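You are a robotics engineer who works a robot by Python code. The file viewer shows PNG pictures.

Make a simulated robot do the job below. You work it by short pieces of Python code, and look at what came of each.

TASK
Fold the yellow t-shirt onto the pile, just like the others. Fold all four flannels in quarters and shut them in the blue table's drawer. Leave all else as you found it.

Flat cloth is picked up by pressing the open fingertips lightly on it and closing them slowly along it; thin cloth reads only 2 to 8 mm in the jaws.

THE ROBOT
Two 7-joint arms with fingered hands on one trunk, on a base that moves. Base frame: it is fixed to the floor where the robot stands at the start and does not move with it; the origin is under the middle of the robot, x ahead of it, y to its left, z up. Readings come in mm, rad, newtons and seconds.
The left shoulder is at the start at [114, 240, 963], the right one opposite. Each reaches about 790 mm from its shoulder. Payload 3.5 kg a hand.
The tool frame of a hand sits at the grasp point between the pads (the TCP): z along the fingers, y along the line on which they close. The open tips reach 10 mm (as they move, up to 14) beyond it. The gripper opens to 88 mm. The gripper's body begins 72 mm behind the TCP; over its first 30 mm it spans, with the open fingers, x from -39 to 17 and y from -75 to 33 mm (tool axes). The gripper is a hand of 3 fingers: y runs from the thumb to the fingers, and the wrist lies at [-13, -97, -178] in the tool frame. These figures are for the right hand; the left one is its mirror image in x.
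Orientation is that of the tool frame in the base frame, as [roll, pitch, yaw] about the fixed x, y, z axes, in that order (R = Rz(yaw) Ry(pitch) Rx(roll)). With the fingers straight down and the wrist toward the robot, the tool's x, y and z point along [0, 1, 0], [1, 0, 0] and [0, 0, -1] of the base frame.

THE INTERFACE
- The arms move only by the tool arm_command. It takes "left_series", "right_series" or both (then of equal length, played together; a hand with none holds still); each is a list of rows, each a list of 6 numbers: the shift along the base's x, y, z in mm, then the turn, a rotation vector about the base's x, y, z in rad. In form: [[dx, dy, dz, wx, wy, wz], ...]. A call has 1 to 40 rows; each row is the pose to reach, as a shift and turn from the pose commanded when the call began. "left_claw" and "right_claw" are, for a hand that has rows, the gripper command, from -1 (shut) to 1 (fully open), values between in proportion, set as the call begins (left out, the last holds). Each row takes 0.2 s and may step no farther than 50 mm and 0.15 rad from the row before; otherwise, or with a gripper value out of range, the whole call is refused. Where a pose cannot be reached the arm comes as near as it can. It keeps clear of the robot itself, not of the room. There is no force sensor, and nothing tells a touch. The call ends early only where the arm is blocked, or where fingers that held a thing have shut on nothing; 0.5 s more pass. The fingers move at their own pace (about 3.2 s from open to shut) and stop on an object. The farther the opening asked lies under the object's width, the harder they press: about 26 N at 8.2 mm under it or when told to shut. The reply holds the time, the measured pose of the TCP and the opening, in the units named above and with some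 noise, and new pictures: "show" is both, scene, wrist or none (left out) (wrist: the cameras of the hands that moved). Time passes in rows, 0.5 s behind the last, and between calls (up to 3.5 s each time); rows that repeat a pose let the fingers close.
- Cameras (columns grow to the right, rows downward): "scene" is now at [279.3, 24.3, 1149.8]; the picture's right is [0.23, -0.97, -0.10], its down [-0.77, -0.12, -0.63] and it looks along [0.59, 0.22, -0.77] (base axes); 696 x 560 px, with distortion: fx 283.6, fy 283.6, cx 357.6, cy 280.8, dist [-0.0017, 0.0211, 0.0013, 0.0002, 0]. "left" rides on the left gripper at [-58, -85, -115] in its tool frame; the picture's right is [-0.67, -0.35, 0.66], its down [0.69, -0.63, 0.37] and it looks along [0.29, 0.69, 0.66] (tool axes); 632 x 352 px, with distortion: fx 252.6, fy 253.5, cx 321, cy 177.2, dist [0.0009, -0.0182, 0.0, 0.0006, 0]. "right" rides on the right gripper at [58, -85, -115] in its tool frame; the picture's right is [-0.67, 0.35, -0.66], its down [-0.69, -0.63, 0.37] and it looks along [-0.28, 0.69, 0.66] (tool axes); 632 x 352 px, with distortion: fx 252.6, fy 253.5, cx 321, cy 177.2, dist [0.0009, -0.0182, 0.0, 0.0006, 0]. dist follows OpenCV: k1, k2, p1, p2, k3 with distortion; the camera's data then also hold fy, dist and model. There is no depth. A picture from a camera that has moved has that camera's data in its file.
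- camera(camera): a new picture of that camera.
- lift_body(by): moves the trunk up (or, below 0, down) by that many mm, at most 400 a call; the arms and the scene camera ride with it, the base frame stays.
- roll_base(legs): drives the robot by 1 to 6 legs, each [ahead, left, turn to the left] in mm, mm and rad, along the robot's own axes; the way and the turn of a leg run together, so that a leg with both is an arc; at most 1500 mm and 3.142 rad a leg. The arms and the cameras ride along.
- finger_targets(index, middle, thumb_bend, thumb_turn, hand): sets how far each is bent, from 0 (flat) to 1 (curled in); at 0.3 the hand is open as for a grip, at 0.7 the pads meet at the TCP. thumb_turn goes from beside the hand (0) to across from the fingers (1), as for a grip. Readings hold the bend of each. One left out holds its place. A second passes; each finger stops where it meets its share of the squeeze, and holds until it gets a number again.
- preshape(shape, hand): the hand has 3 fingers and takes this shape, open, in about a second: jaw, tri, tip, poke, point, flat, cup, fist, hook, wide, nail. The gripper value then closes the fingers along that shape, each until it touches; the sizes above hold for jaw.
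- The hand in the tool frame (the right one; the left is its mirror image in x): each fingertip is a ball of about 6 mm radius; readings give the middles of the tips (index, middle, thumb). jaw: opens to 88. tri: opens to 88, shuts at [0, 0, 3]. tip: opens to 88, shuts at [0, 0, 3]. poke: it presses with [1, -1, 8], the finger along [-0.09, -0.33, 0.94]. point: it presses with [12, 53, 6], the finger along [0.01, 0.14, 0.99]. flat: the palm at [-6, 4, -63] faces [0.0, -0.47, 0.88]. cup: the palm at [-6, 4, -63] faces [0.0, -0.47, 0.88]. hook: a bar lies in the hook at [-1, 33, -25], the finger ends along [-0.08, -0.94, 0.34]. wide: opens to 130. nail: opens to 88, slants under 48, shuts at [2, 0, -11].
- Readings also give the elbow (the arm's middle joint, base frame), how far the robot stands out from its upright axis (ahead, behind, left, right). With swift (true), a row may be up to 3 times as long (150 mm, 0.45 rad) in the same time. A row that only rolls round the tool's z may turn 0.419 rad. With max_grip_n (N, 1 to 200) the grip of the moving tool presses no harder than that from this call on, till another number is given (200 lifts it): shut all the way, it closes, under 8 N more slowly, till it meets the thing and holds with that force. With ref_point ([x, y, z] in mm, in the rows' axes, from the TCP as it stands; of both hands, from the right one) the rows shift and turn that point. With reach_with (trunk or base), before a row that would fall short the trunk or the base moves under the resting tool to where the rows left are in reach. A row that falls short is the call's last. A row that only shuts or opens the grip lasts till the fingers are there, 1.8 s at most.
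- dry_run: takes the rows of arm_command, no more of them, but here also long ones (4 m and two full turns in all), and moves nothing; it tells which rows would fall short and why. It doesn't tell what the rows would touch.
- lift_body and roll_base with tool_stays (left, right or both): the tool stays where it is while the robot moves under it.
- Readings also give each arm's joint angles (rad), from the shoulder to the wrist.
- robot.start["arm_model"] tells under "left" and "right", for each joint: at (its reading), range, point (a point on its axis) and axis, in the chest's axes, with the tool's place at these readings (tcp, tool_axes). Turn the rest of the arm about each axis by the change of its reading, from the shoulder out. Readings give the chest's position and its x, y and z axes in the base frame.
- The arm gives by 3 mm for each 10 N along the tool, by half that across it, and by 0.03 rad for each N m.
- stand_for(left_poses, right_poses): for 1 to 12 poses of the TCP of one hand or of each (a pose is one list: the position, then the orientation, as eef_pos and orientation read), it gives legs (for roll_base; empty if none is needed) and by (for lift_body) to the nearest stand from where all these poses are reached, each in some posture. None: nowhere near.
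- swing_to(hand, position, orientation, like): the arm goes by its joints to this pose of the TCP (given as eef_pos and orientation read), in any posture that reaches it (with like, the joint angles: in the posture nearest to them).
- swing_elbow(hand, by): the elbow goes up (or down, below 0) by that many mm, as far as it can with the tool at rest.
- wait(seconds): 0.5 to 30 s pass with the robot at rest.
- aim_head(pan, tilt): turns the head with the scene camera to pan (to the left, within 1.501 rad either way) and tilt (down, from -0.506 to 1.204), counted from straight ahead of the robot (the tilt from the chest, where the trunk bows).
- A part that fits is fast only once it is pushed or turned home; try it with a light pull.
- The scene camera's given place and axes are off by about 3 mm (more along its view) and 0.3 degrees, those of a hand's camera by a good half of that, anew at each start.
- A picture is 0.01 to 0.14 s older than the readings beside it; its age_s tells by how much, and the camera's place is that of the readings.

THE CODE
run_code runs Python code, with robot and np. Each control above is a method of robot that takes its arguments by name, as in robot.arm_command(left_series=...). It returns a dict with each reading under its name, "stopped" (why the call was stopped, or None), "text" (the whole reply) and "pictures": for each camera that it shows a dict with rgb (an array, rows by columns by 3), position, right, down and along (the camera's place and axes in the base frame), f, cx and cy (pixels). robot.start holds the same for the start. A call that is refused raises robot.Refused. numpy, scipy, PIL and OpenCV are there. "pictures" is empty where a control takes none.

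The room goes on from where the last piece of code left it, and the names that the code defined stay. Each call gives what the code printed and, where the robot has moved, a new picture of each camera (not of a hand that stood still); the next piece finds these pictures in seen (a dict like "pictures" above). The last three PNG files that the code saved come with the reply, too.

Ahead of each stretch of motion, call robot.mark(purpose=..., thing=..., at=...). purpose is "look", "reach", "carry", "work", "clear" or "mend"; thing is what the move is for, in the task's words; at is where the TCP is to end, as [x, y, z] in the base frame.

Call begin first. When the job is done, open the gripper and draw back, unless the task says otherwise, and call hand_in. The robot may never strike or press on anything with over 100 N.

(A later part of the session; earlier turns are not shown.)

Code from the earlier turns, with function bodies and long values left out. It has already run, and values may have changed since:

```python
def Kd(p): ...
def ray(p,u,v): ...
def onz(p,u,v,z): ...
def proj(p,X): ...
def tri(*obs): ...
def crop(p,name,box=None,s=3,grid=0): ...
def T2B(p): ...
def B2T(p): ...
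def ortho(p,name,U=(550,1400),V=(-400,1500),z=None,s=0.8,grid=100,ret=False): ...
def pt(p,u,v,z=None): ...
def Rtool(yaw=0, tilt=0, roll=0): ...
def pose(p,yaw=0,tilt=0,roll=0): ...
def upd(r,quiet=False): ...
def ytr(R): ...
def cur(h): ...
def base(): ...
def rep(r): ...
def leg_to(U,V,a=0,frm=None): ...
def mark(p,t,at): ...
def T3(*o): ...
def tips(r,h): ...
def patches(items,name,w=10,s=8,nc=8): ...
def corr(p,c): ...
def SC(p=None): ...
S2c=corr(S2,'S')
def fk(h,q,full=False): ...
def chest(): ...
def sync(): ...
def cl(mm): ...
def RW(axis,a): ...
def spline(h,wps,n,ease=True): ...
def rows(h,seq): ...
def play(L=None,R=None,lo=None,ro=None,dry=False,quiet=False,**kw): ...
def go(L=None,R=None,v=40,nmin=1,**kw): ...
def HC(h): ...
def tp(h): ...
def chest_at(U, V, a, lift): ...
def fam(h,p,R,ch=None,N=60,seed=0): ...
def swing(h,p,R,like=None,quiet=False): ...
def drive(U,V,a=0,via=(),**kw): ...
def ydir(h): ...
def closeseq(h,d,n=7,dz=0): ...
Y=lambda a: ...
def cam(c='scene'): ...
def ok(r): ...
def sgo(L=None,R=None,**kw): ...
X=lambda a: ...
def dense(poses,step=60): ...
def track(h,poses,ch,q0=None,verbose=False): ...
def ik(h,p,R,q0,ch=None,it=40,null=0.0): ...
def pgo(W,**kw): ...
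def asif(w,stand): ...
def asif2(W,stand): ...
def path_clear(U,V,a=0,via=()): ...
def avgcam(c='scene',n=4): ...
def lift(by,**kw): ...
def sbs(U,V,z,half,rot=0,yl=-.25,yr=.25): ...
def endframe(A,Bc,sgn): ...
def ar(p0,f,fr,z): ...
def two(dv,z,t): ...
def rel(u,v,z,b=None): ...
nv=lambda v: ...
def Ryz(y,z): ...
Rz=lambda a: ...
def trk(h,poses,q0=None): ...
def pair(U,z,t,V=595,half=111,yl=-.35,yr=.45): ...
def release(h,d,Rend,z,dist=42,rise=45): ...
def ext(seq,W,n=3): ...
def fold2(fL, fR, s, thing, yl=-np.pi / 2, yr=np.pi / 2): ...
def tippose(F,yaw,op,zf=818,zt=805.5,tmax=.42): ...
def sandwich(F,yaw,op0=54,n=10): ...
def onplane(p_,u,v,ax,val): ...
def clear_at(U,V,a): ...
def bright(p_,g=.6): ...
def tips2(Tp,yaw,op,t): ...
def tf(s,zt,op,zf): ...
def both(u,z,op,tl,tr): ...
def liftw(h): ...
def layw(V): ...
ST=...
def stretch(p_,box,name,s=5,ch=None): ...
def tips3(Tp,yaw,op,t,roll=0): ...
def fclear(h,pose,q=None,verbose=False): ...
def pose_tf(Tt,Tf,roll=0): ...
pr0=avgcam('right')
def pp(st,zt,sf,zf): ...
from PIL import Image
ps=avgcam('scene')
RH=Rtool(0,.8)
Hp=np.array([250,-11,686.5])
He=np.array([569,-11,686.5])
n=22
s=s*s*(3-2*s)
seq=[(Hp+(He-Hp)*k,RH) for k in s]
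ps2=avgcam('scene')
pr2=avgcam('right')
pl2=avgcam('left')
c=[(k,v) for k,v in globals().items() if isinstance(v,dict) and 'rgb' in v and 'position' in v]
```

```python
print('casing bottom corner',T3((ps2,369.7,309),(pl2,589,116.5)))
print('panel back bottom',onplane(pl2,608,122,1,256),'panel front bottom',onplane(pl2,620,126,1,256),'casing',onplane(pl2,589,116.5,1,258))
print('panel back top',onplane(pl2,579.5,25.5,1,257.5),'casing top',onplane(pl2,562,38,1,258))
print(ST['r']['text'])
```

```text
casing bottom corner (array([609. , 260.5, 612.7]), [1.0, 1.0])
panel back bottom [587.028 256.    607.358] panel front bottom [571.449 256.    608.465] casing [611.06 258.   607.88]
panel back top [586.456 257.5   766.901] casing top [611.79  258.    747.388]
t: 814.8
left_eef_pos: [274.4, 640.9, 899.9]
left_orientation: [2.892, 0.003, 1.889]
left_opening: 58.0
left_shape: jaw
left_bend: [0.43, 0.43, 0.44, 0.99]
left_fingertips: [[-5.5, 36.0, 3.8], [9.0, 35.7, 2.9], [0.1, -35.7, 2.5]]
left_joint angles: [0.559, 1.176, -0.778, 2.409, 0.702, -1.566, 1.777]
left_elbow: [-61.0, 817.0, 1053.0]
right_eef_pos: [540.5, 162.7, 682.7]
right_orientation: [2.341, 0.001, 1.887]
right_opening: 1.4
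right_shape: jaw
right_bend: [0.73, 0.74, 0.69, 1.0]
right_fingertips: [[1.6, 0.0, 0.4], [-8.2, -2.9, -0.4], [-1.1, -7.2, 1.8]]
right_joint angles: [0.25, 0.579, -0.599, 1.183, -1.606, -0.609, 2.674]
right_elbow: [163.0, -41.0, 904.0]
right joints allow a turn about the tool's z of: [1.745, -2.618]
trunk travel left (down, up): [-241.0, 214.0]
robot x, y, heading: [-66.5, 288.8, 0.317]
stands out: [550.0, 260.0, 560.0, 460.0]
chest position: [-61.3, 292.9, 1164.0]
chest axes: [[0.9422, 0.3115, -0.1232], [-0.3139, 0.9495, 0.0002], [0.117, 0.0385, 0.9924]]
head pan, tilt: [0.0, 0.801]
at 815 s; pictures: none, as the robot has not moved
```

```python
mark('work',"blue table's drawer",np.array([591,-11,686.5]))
r=play(None,[(np.array([u,-11,686.5]),RH) for u in (574,580)])
print(tp('right'), r['right_fingertips'])
pl3=avgcam('left'); crop(bright(pl3),'l.png',(500,0,632,140),7,10)
```

```text
t 815.5 STOP: None | base [ 26.247 295.193   0.002] chest [  33.  298. 1164.] bow 0.12
   left [459.7 524.4 899.9] [ 0.    0.25 -0.  ] op 58.0 q [ 0.56  1.18 -0.78  2.41  0.7  -1.57  1.78] el [ 195.  796. 1053.]
   right [576.3 -12.9 682.7] [ 0.   0.8 -0. ] op 1.4 q [ 0.29  0.57 -0.61  1.14 -1.62 -0.61  2.7 ] el [154. -86. 905.]
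   err {'right': array([-3.7, -1.9, -3.8])}
[[576.6 -11.3 682.4]
 [574.  -21.1 680.9]
 [572.6 -14.  676.3]] [[1.6, 0.0, 0.4], [-8.2, -2.9, -0.4], [-1.1, -7.2, 1.8]]
at 816 s; pictures: scene, right, l.png
```

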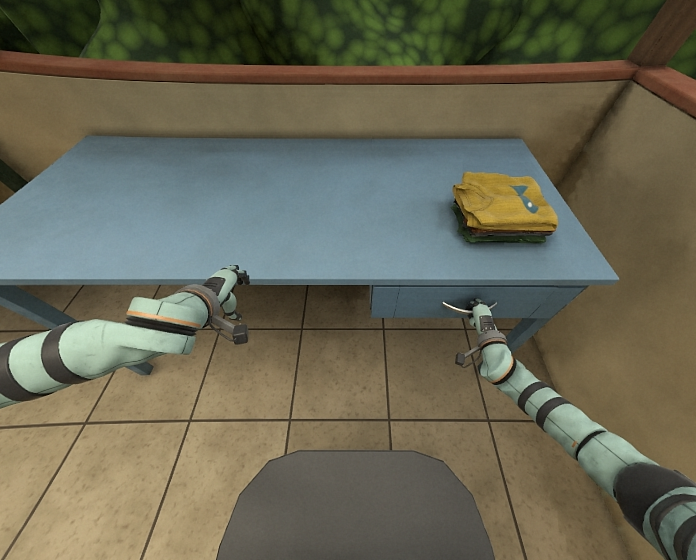

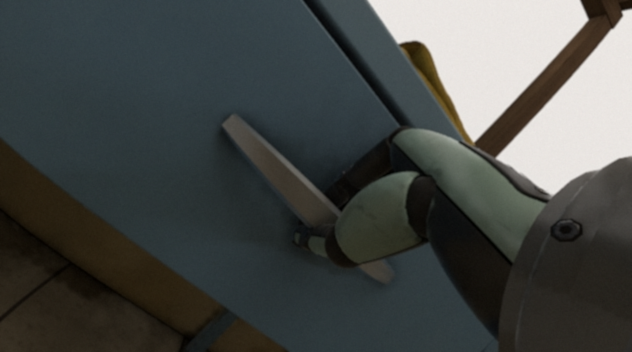

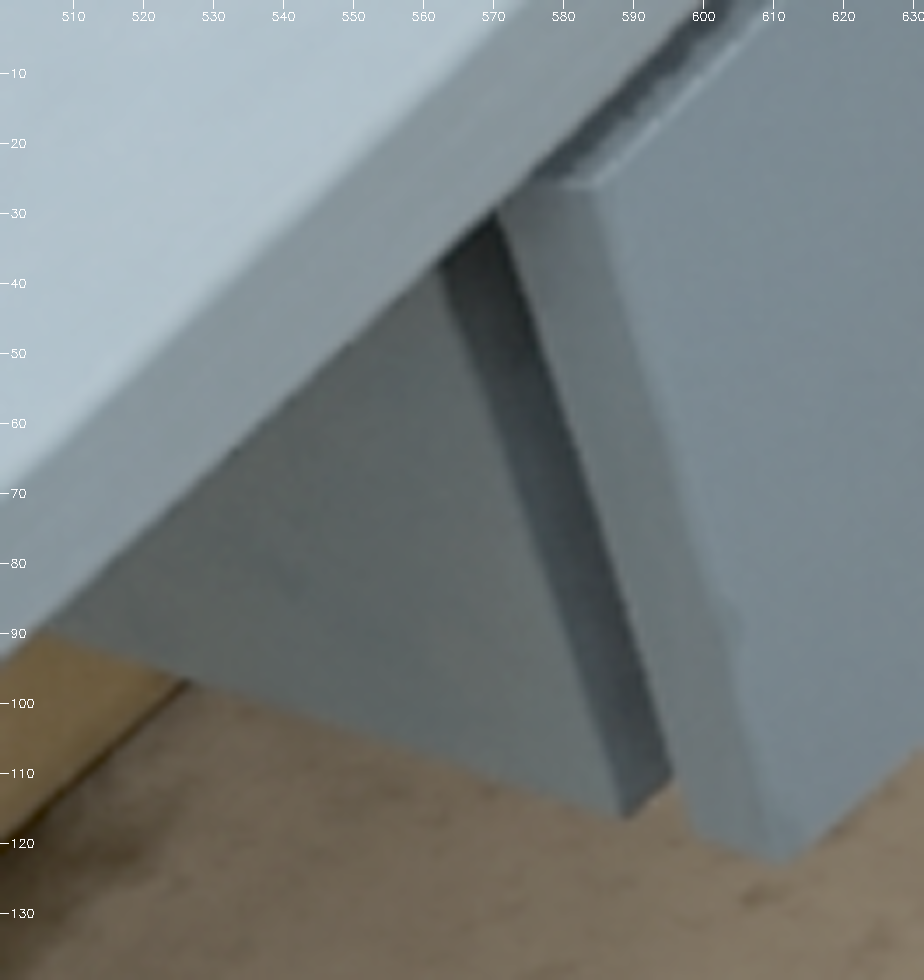

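```python
r=play(None,[(np.array([u,-11,686.5]),RH) for u in (586,591,594)])
print(tp('right'), r['right_fingertips'])
pl4=avgcam('left'); crop(bright(pl4),'l.png',(500,0,632,140),7,10)
```

```text
t 816.4 STOP: None | base [ 26.057 295.255   0.002] chest [  30.  297. 1164.] bow 0.12
   left [458.4 523.9 900.6] [ 0.    0.25 -0.  ] op 58.0 q [ 0.56  1.18 -0.78  2.41  0.7  -1.56  1.78] el [ 195.  796. 1053.]
   right [585.2 -13.2 682.8] [ 0.    0.81 -0.01] op 1.4 q [ 0.32  0.56 -0.62  1.09 -1.63 -0.61  2.73] el [164. -81. 906.]
   err {'right': array([-8.8, -2.2, -3.7])}
[[585.5 -11.6 682.5]
 [580.1 -22.4 680.8]
 [581.  -12.7 676.6]] [[1.6, 0.0, 0.4], [-9.2, -5.0, -2.3], [0.5, -7.4, 1.2]]
at 816 s; pictures: scene, right, l.png
```

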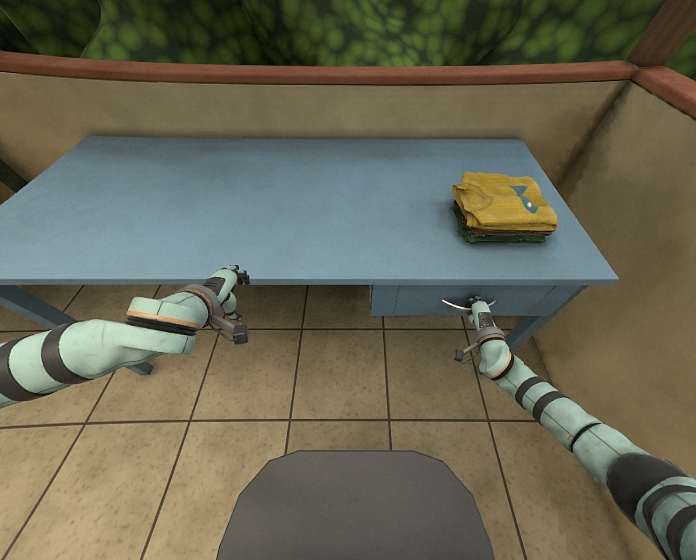

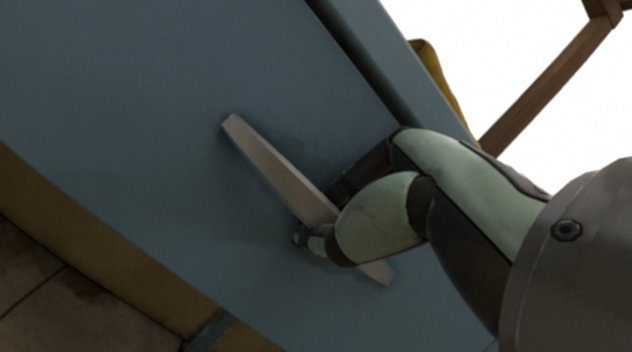

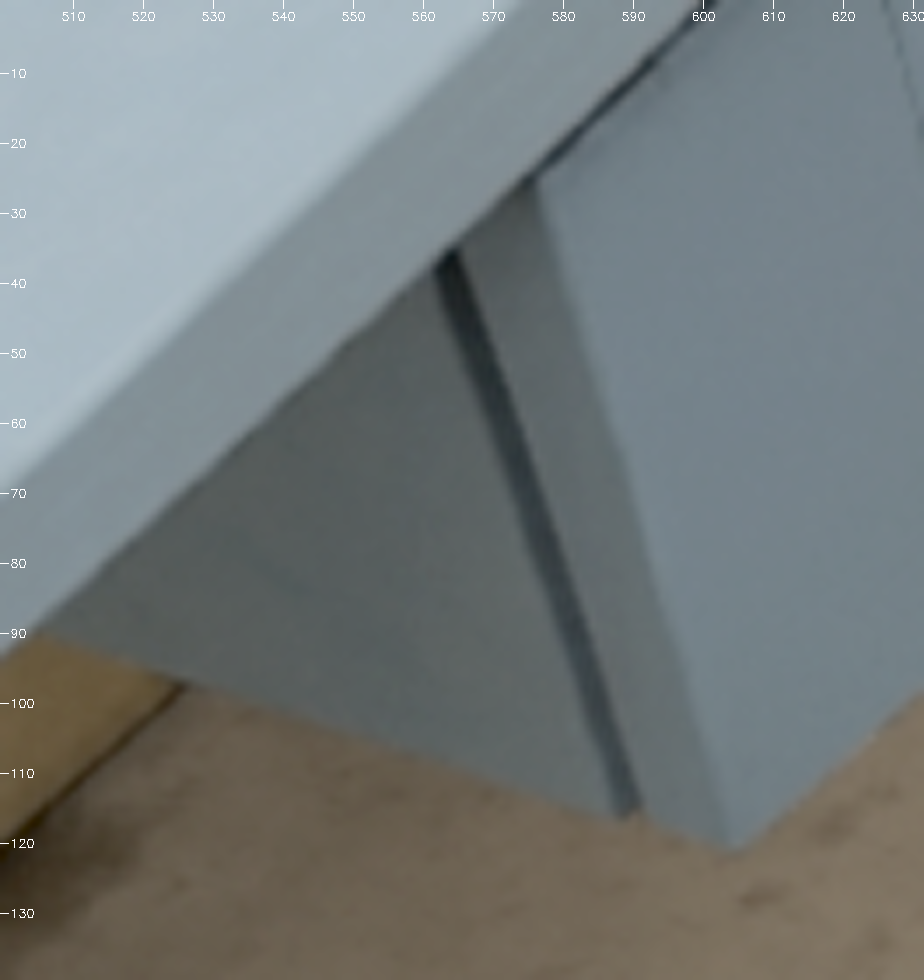

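```python
print('front',onplane(pl4,604.5,121.5,1,256))
Hc=np.array([440,-11,800.])
mark('clear',"blue table's drawer",Hc)
r=play(None,[(np.array([u,-11,686.5]),RH) for u in (587,582,578,575,573)],ro=26)
print(tp('right'), r['right_fingertips'])
if r['right_opening']>20:
    sgo(None,[(np.array([564,-11,689.]),RH),(np.array([548,-11,701.5]),RH),(np.array([530,-11,716.]),RH)],v=14)
    sgo(None,[(Hc,RH)],v=22,ro=70)
    pl5=avgcam('left'); crop(bright(pl5),'l.png',(500,0,632,140),7,10)
```

```text
front [590.646 256.    606.934]
t 817.8 STOP: None | base [ 26.152 295.224   0.002] chest [  32.  297. 1164.] bow 0.12
   left [459.1 524.2 900.1] [ 0.    0.25 -0.  ] op 58.0 q [ 0.56  1.18 -0.78  2.41  0.7  -1.56  1.78] el [ 195.  796. 1053.]
   right [568.8 -13.9 684.1] [ 0.   0.8 -0. ] op 30.2 q [ 0.26  0.58 -0.6   1.17 -1.6  -0.6   2.67] el [146. -89. 905.]
   err {'right': array([-4.2, -2.9, -2.4])}
[[585.9  -6.9 697.4]
 [583.6 -22.9 696.5]
 [556.4 -13.6 668.2]] [[7.0, 21.5, 3.0], [-9.0, 19.2, 2.0], [0.3, -20.0, 2.2]]
every row is in reach
t 819.0 STOP: None | base [ 26.247 295.193   0.002] chest [  33.  298. 1164.] bow 0.12
   left [459.6 524.6 899.6] [ 0.    0.25 -0.  ] op 58.0 q [ 0.56  1.18 -0.78  2.41  0.7  -1.57  1.78] el [ 195.  796. 1053.]
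   right [530.2 -13.4 715.3] [ 0.   0.8 -0. ] op 28.8 q [ 0.09  0.63 -0.5   1.46 -1.45 -0.54  2.4 ] el [  94. -108.  908.]
   err {'right': array([ 0.2, -2.4, -0.7])}
every row is in reach
t 820.9 STOP: None | base [ 26.247 295.193   0.002] chest [  33.  298. 1164.] bow 0.12
   left [459.8 524.4 899.7] [ 0.    0.25 -0.  ] op 58.0 q [ 0.56  1.18 -0.78  2.41  0.7  -1.56  1.78] el [ 195.  796. 1053.]
   right [440.1 -13.6 799.1] [ 0.   0.8 -0. ] op 69.1 q [-0.26  0.76 -0.36  2.01 -1.06 -0.57  1.97] el [  -2. -142.  946.]
   err {'right': array([ 0.1, -2.6, -0.9])}
at 821 s; pictures: scene, right, l.png
```

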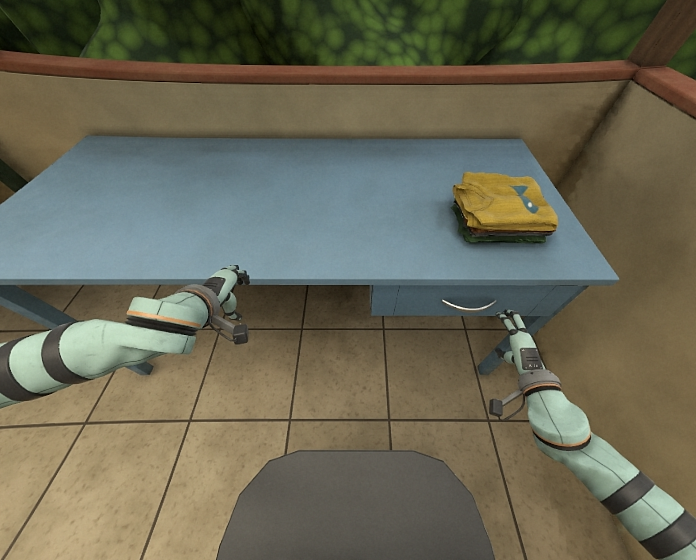

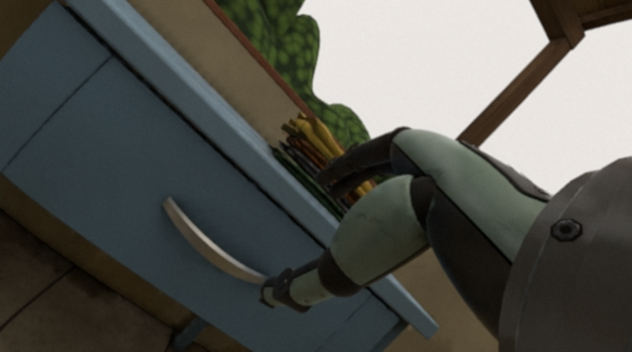

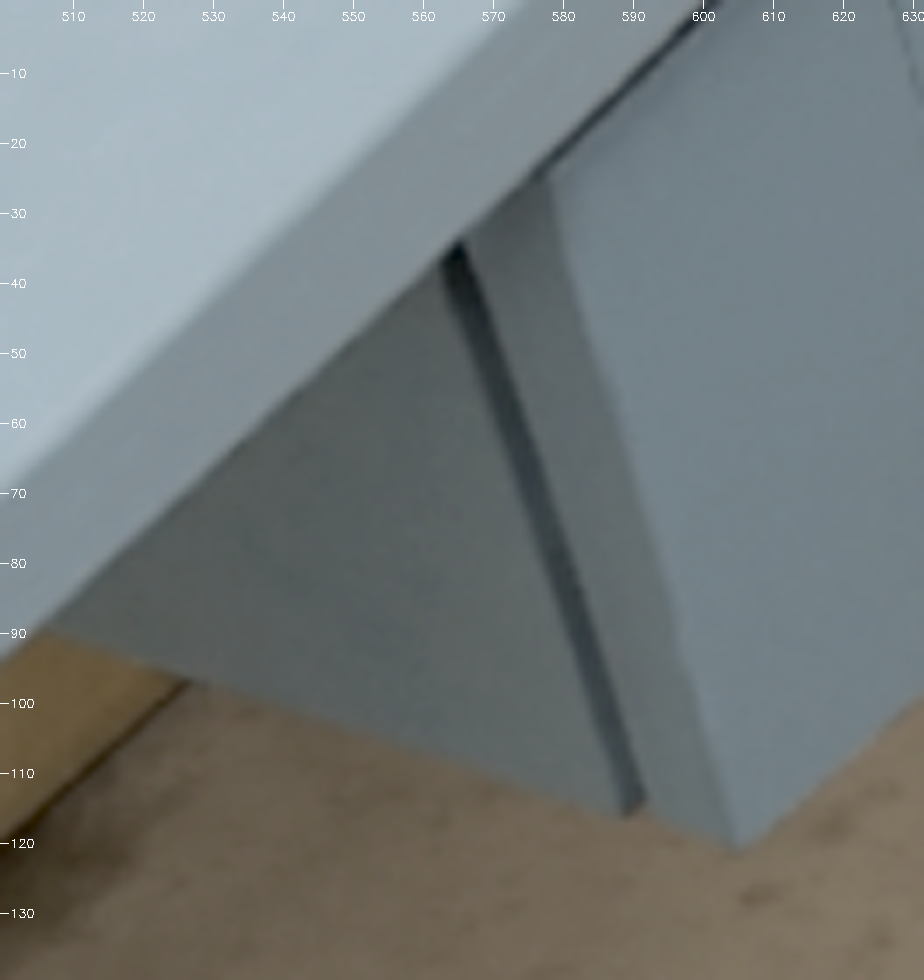

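```python
pf=avgcam('scene')
p0=robot.start['pictures']['scene']
print('start: handle roots',pt(p0,303.5,307,692),pt(p0,378.5,298,692),'bottom left',pt(p0,228,338.5,608),'table edge',pt(p0,300,274,801))
print('now  : handle roots',pt(pf,442,300.5,692),pt(pf,495,301,692),'bottom left',pt(pf,371.3,315.5,608),'table edge',pt(pf,450,279,801))
crop(pf,'s.png',(350,130,630,340),5,20)
```

```text
start: handle roots [598.14   63.961 692.   ] [598.224 -85.832 692.   ] bottom left [597.193 254.829 608.   ] table edge [588.336  42.572 801.   ]
now  : handle roots [591.847  61.037 692.   ] [591.57  -87.127 692.   ] bottom left [590.078 256.061 608.   ] table edge [585.134  68.492 801.   ]
at 821 s; pictures: s.png
```

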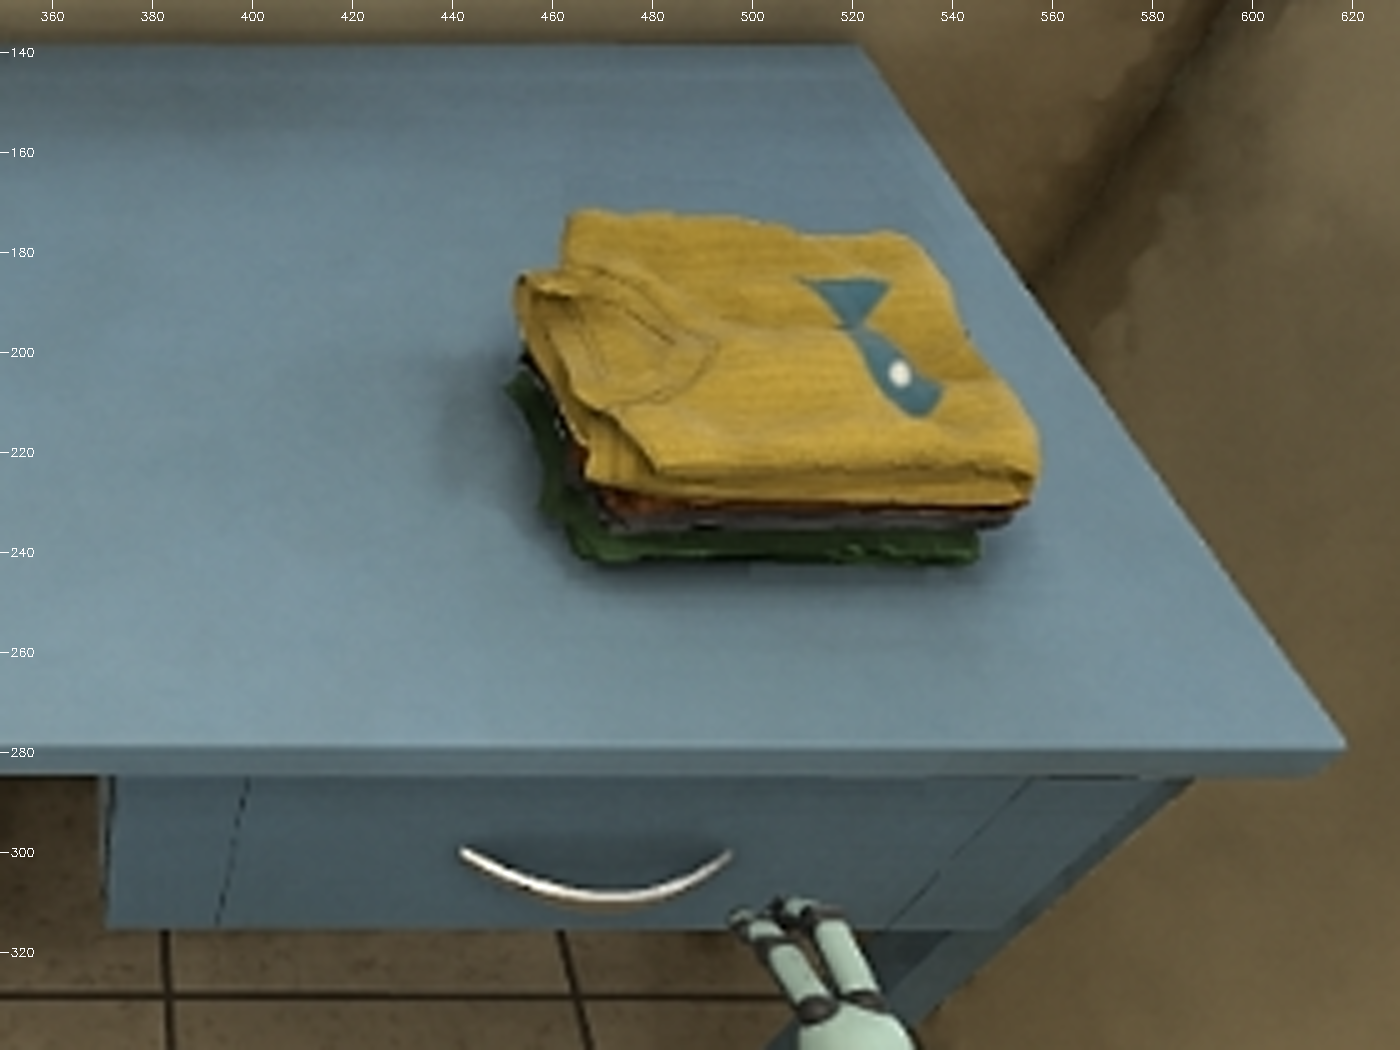

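```python
for nm,(u,v) in dict(casing=(589,116.3),panel_back=(592,114.5),panel_front=(605,121.3)).items():
    print(nm,onplane(pl5,u,v,1,256).round(1),onplane(pl5,u,v,1,259).round(1),onplane(pl5,u,v,2,608).round(1))
crop(bright(pr0),'a.png',None,2,50)
crop(S2c,'b.png',None,2,50)
prf=avgcam('right'); crop(bright(prf),'c.png',None,2,50)
```

```text
casing [613.8 256.  604.3] [610.  259.  609.9] [611.3 258.  608. ]
panel_back [608.1 256.  611.3] [604.4 259.  616.7] [610.4 254.2 608. ]
panel_front [591.4 256.  606.1] [588.  259.  611.6] [590.2 257.  608. ]
at 821 s; pictures: a.png, b.png, c.png
```

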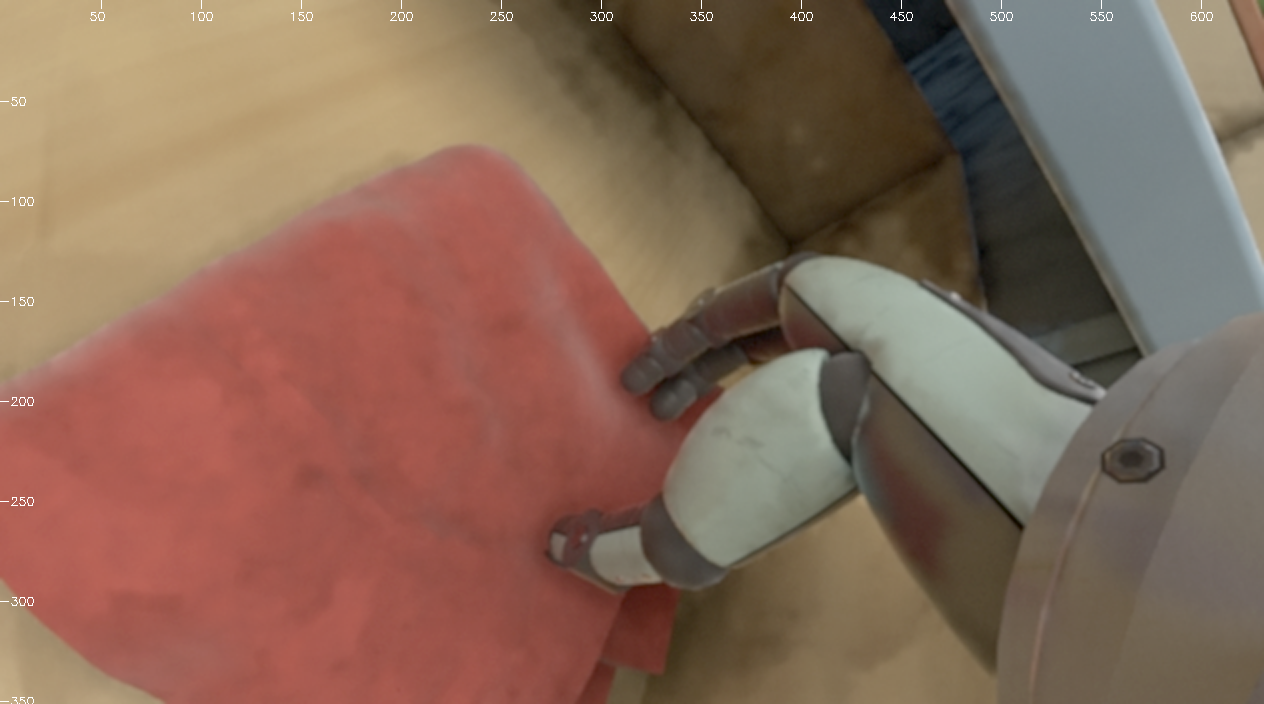

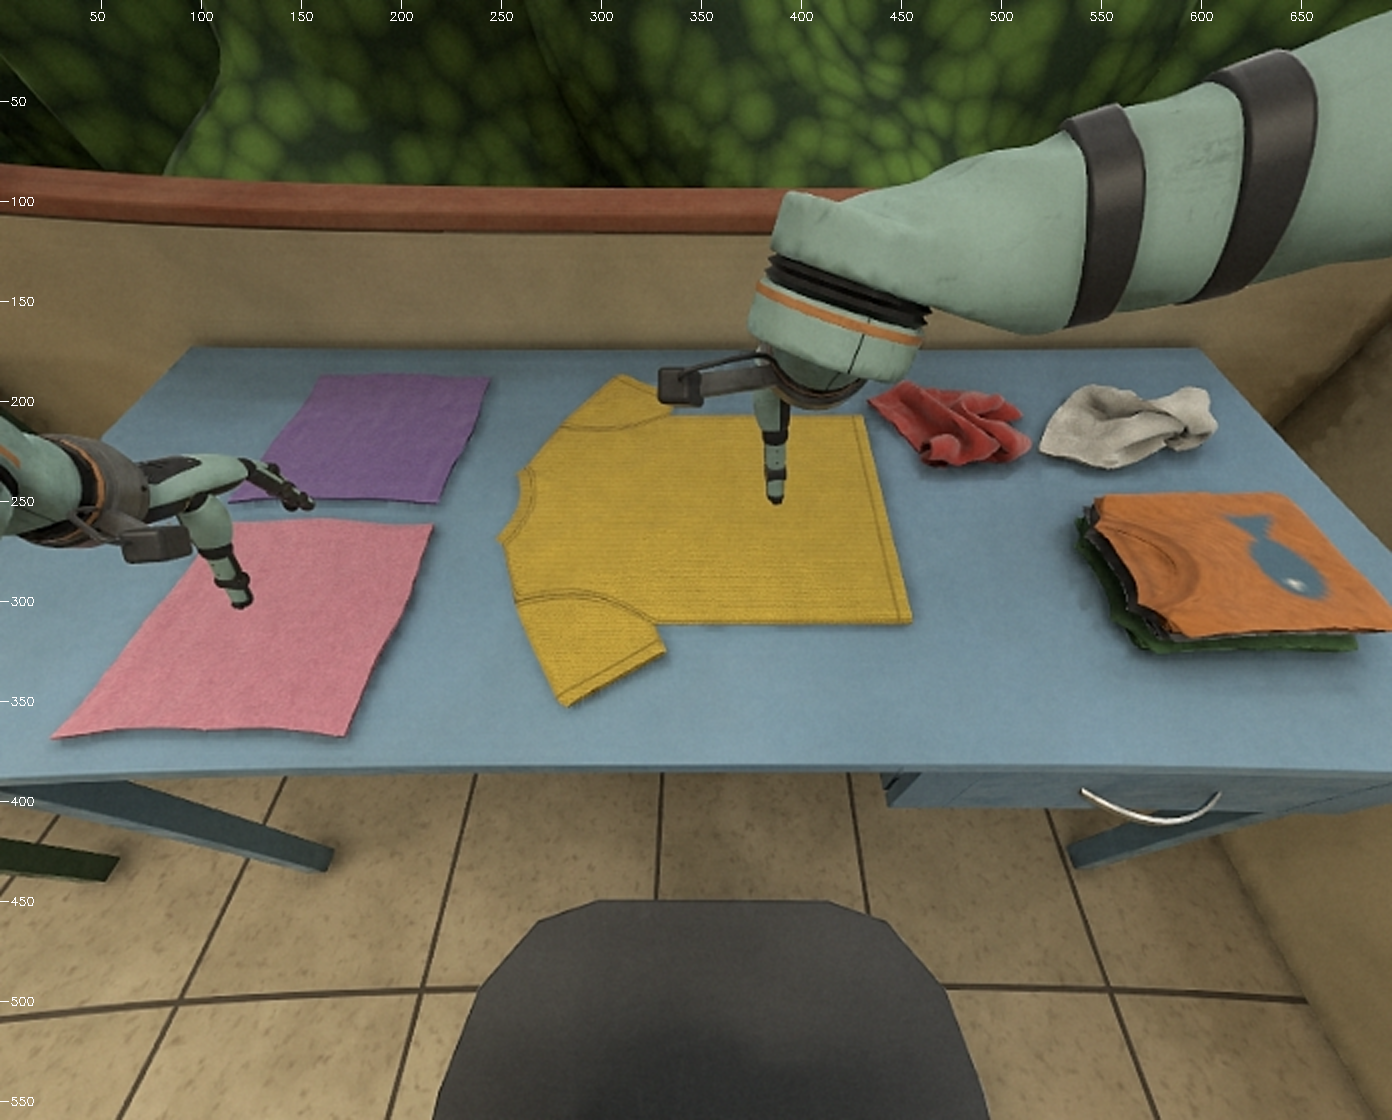

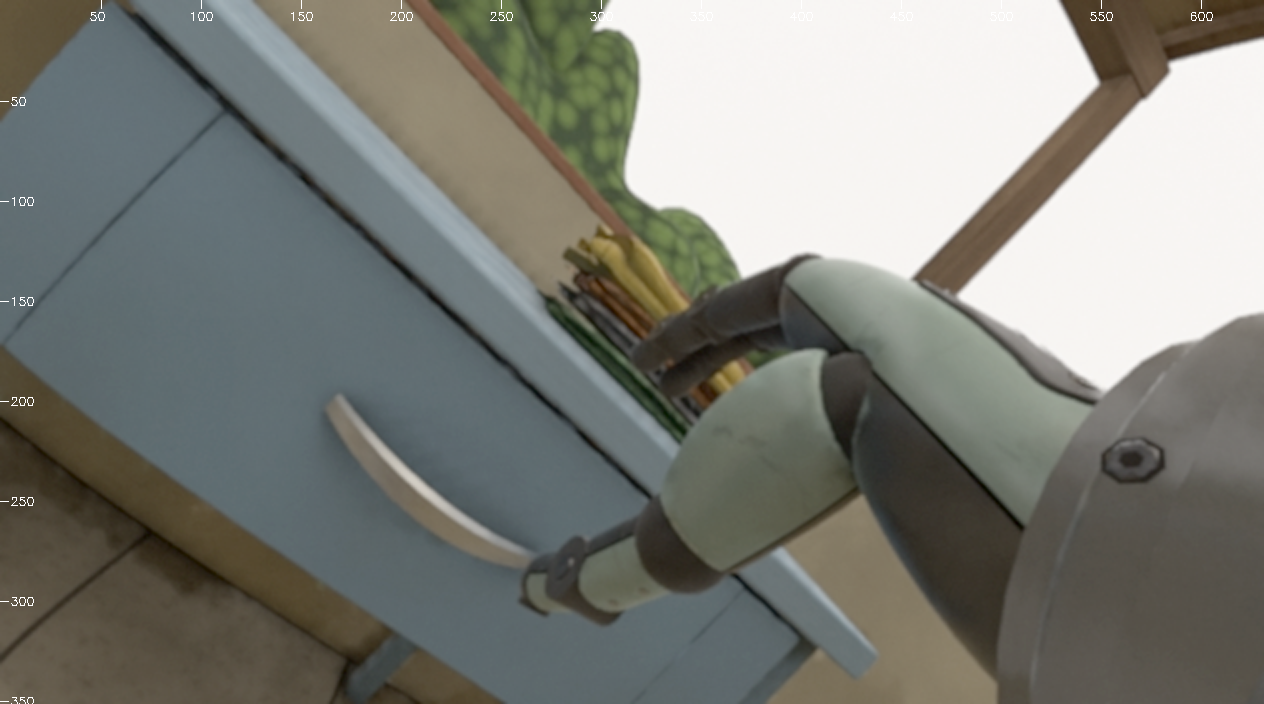

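```python
print('early: handle roots',pt(S2c,541.5,395,692),pt(S2c,609,396,692),'bottom left',pt(S2c,444,402.5,608),'table edge',pt(S2c,500,381.5,801))
crop(bright(S2c),'b.png',(430,370,500,415),12,10)
```

```text
early: handle roots [591.806  57.523 692.   ] [592.843 -89.582 692.   ] bottom left [593.735 255.31  608.   ] table edge [586.979 195.539 801.   ]
at 821 s; pictures: b.png
```

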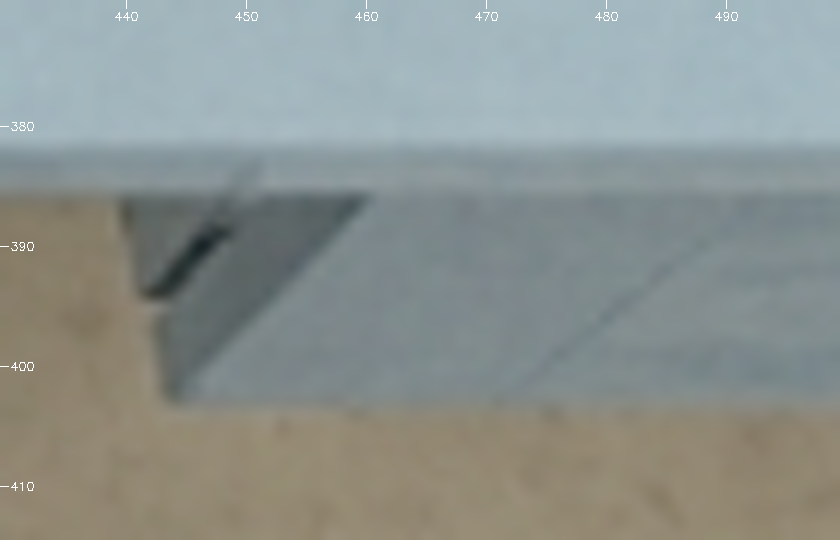

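Request:
hand_in()

```text
Handed in.
```

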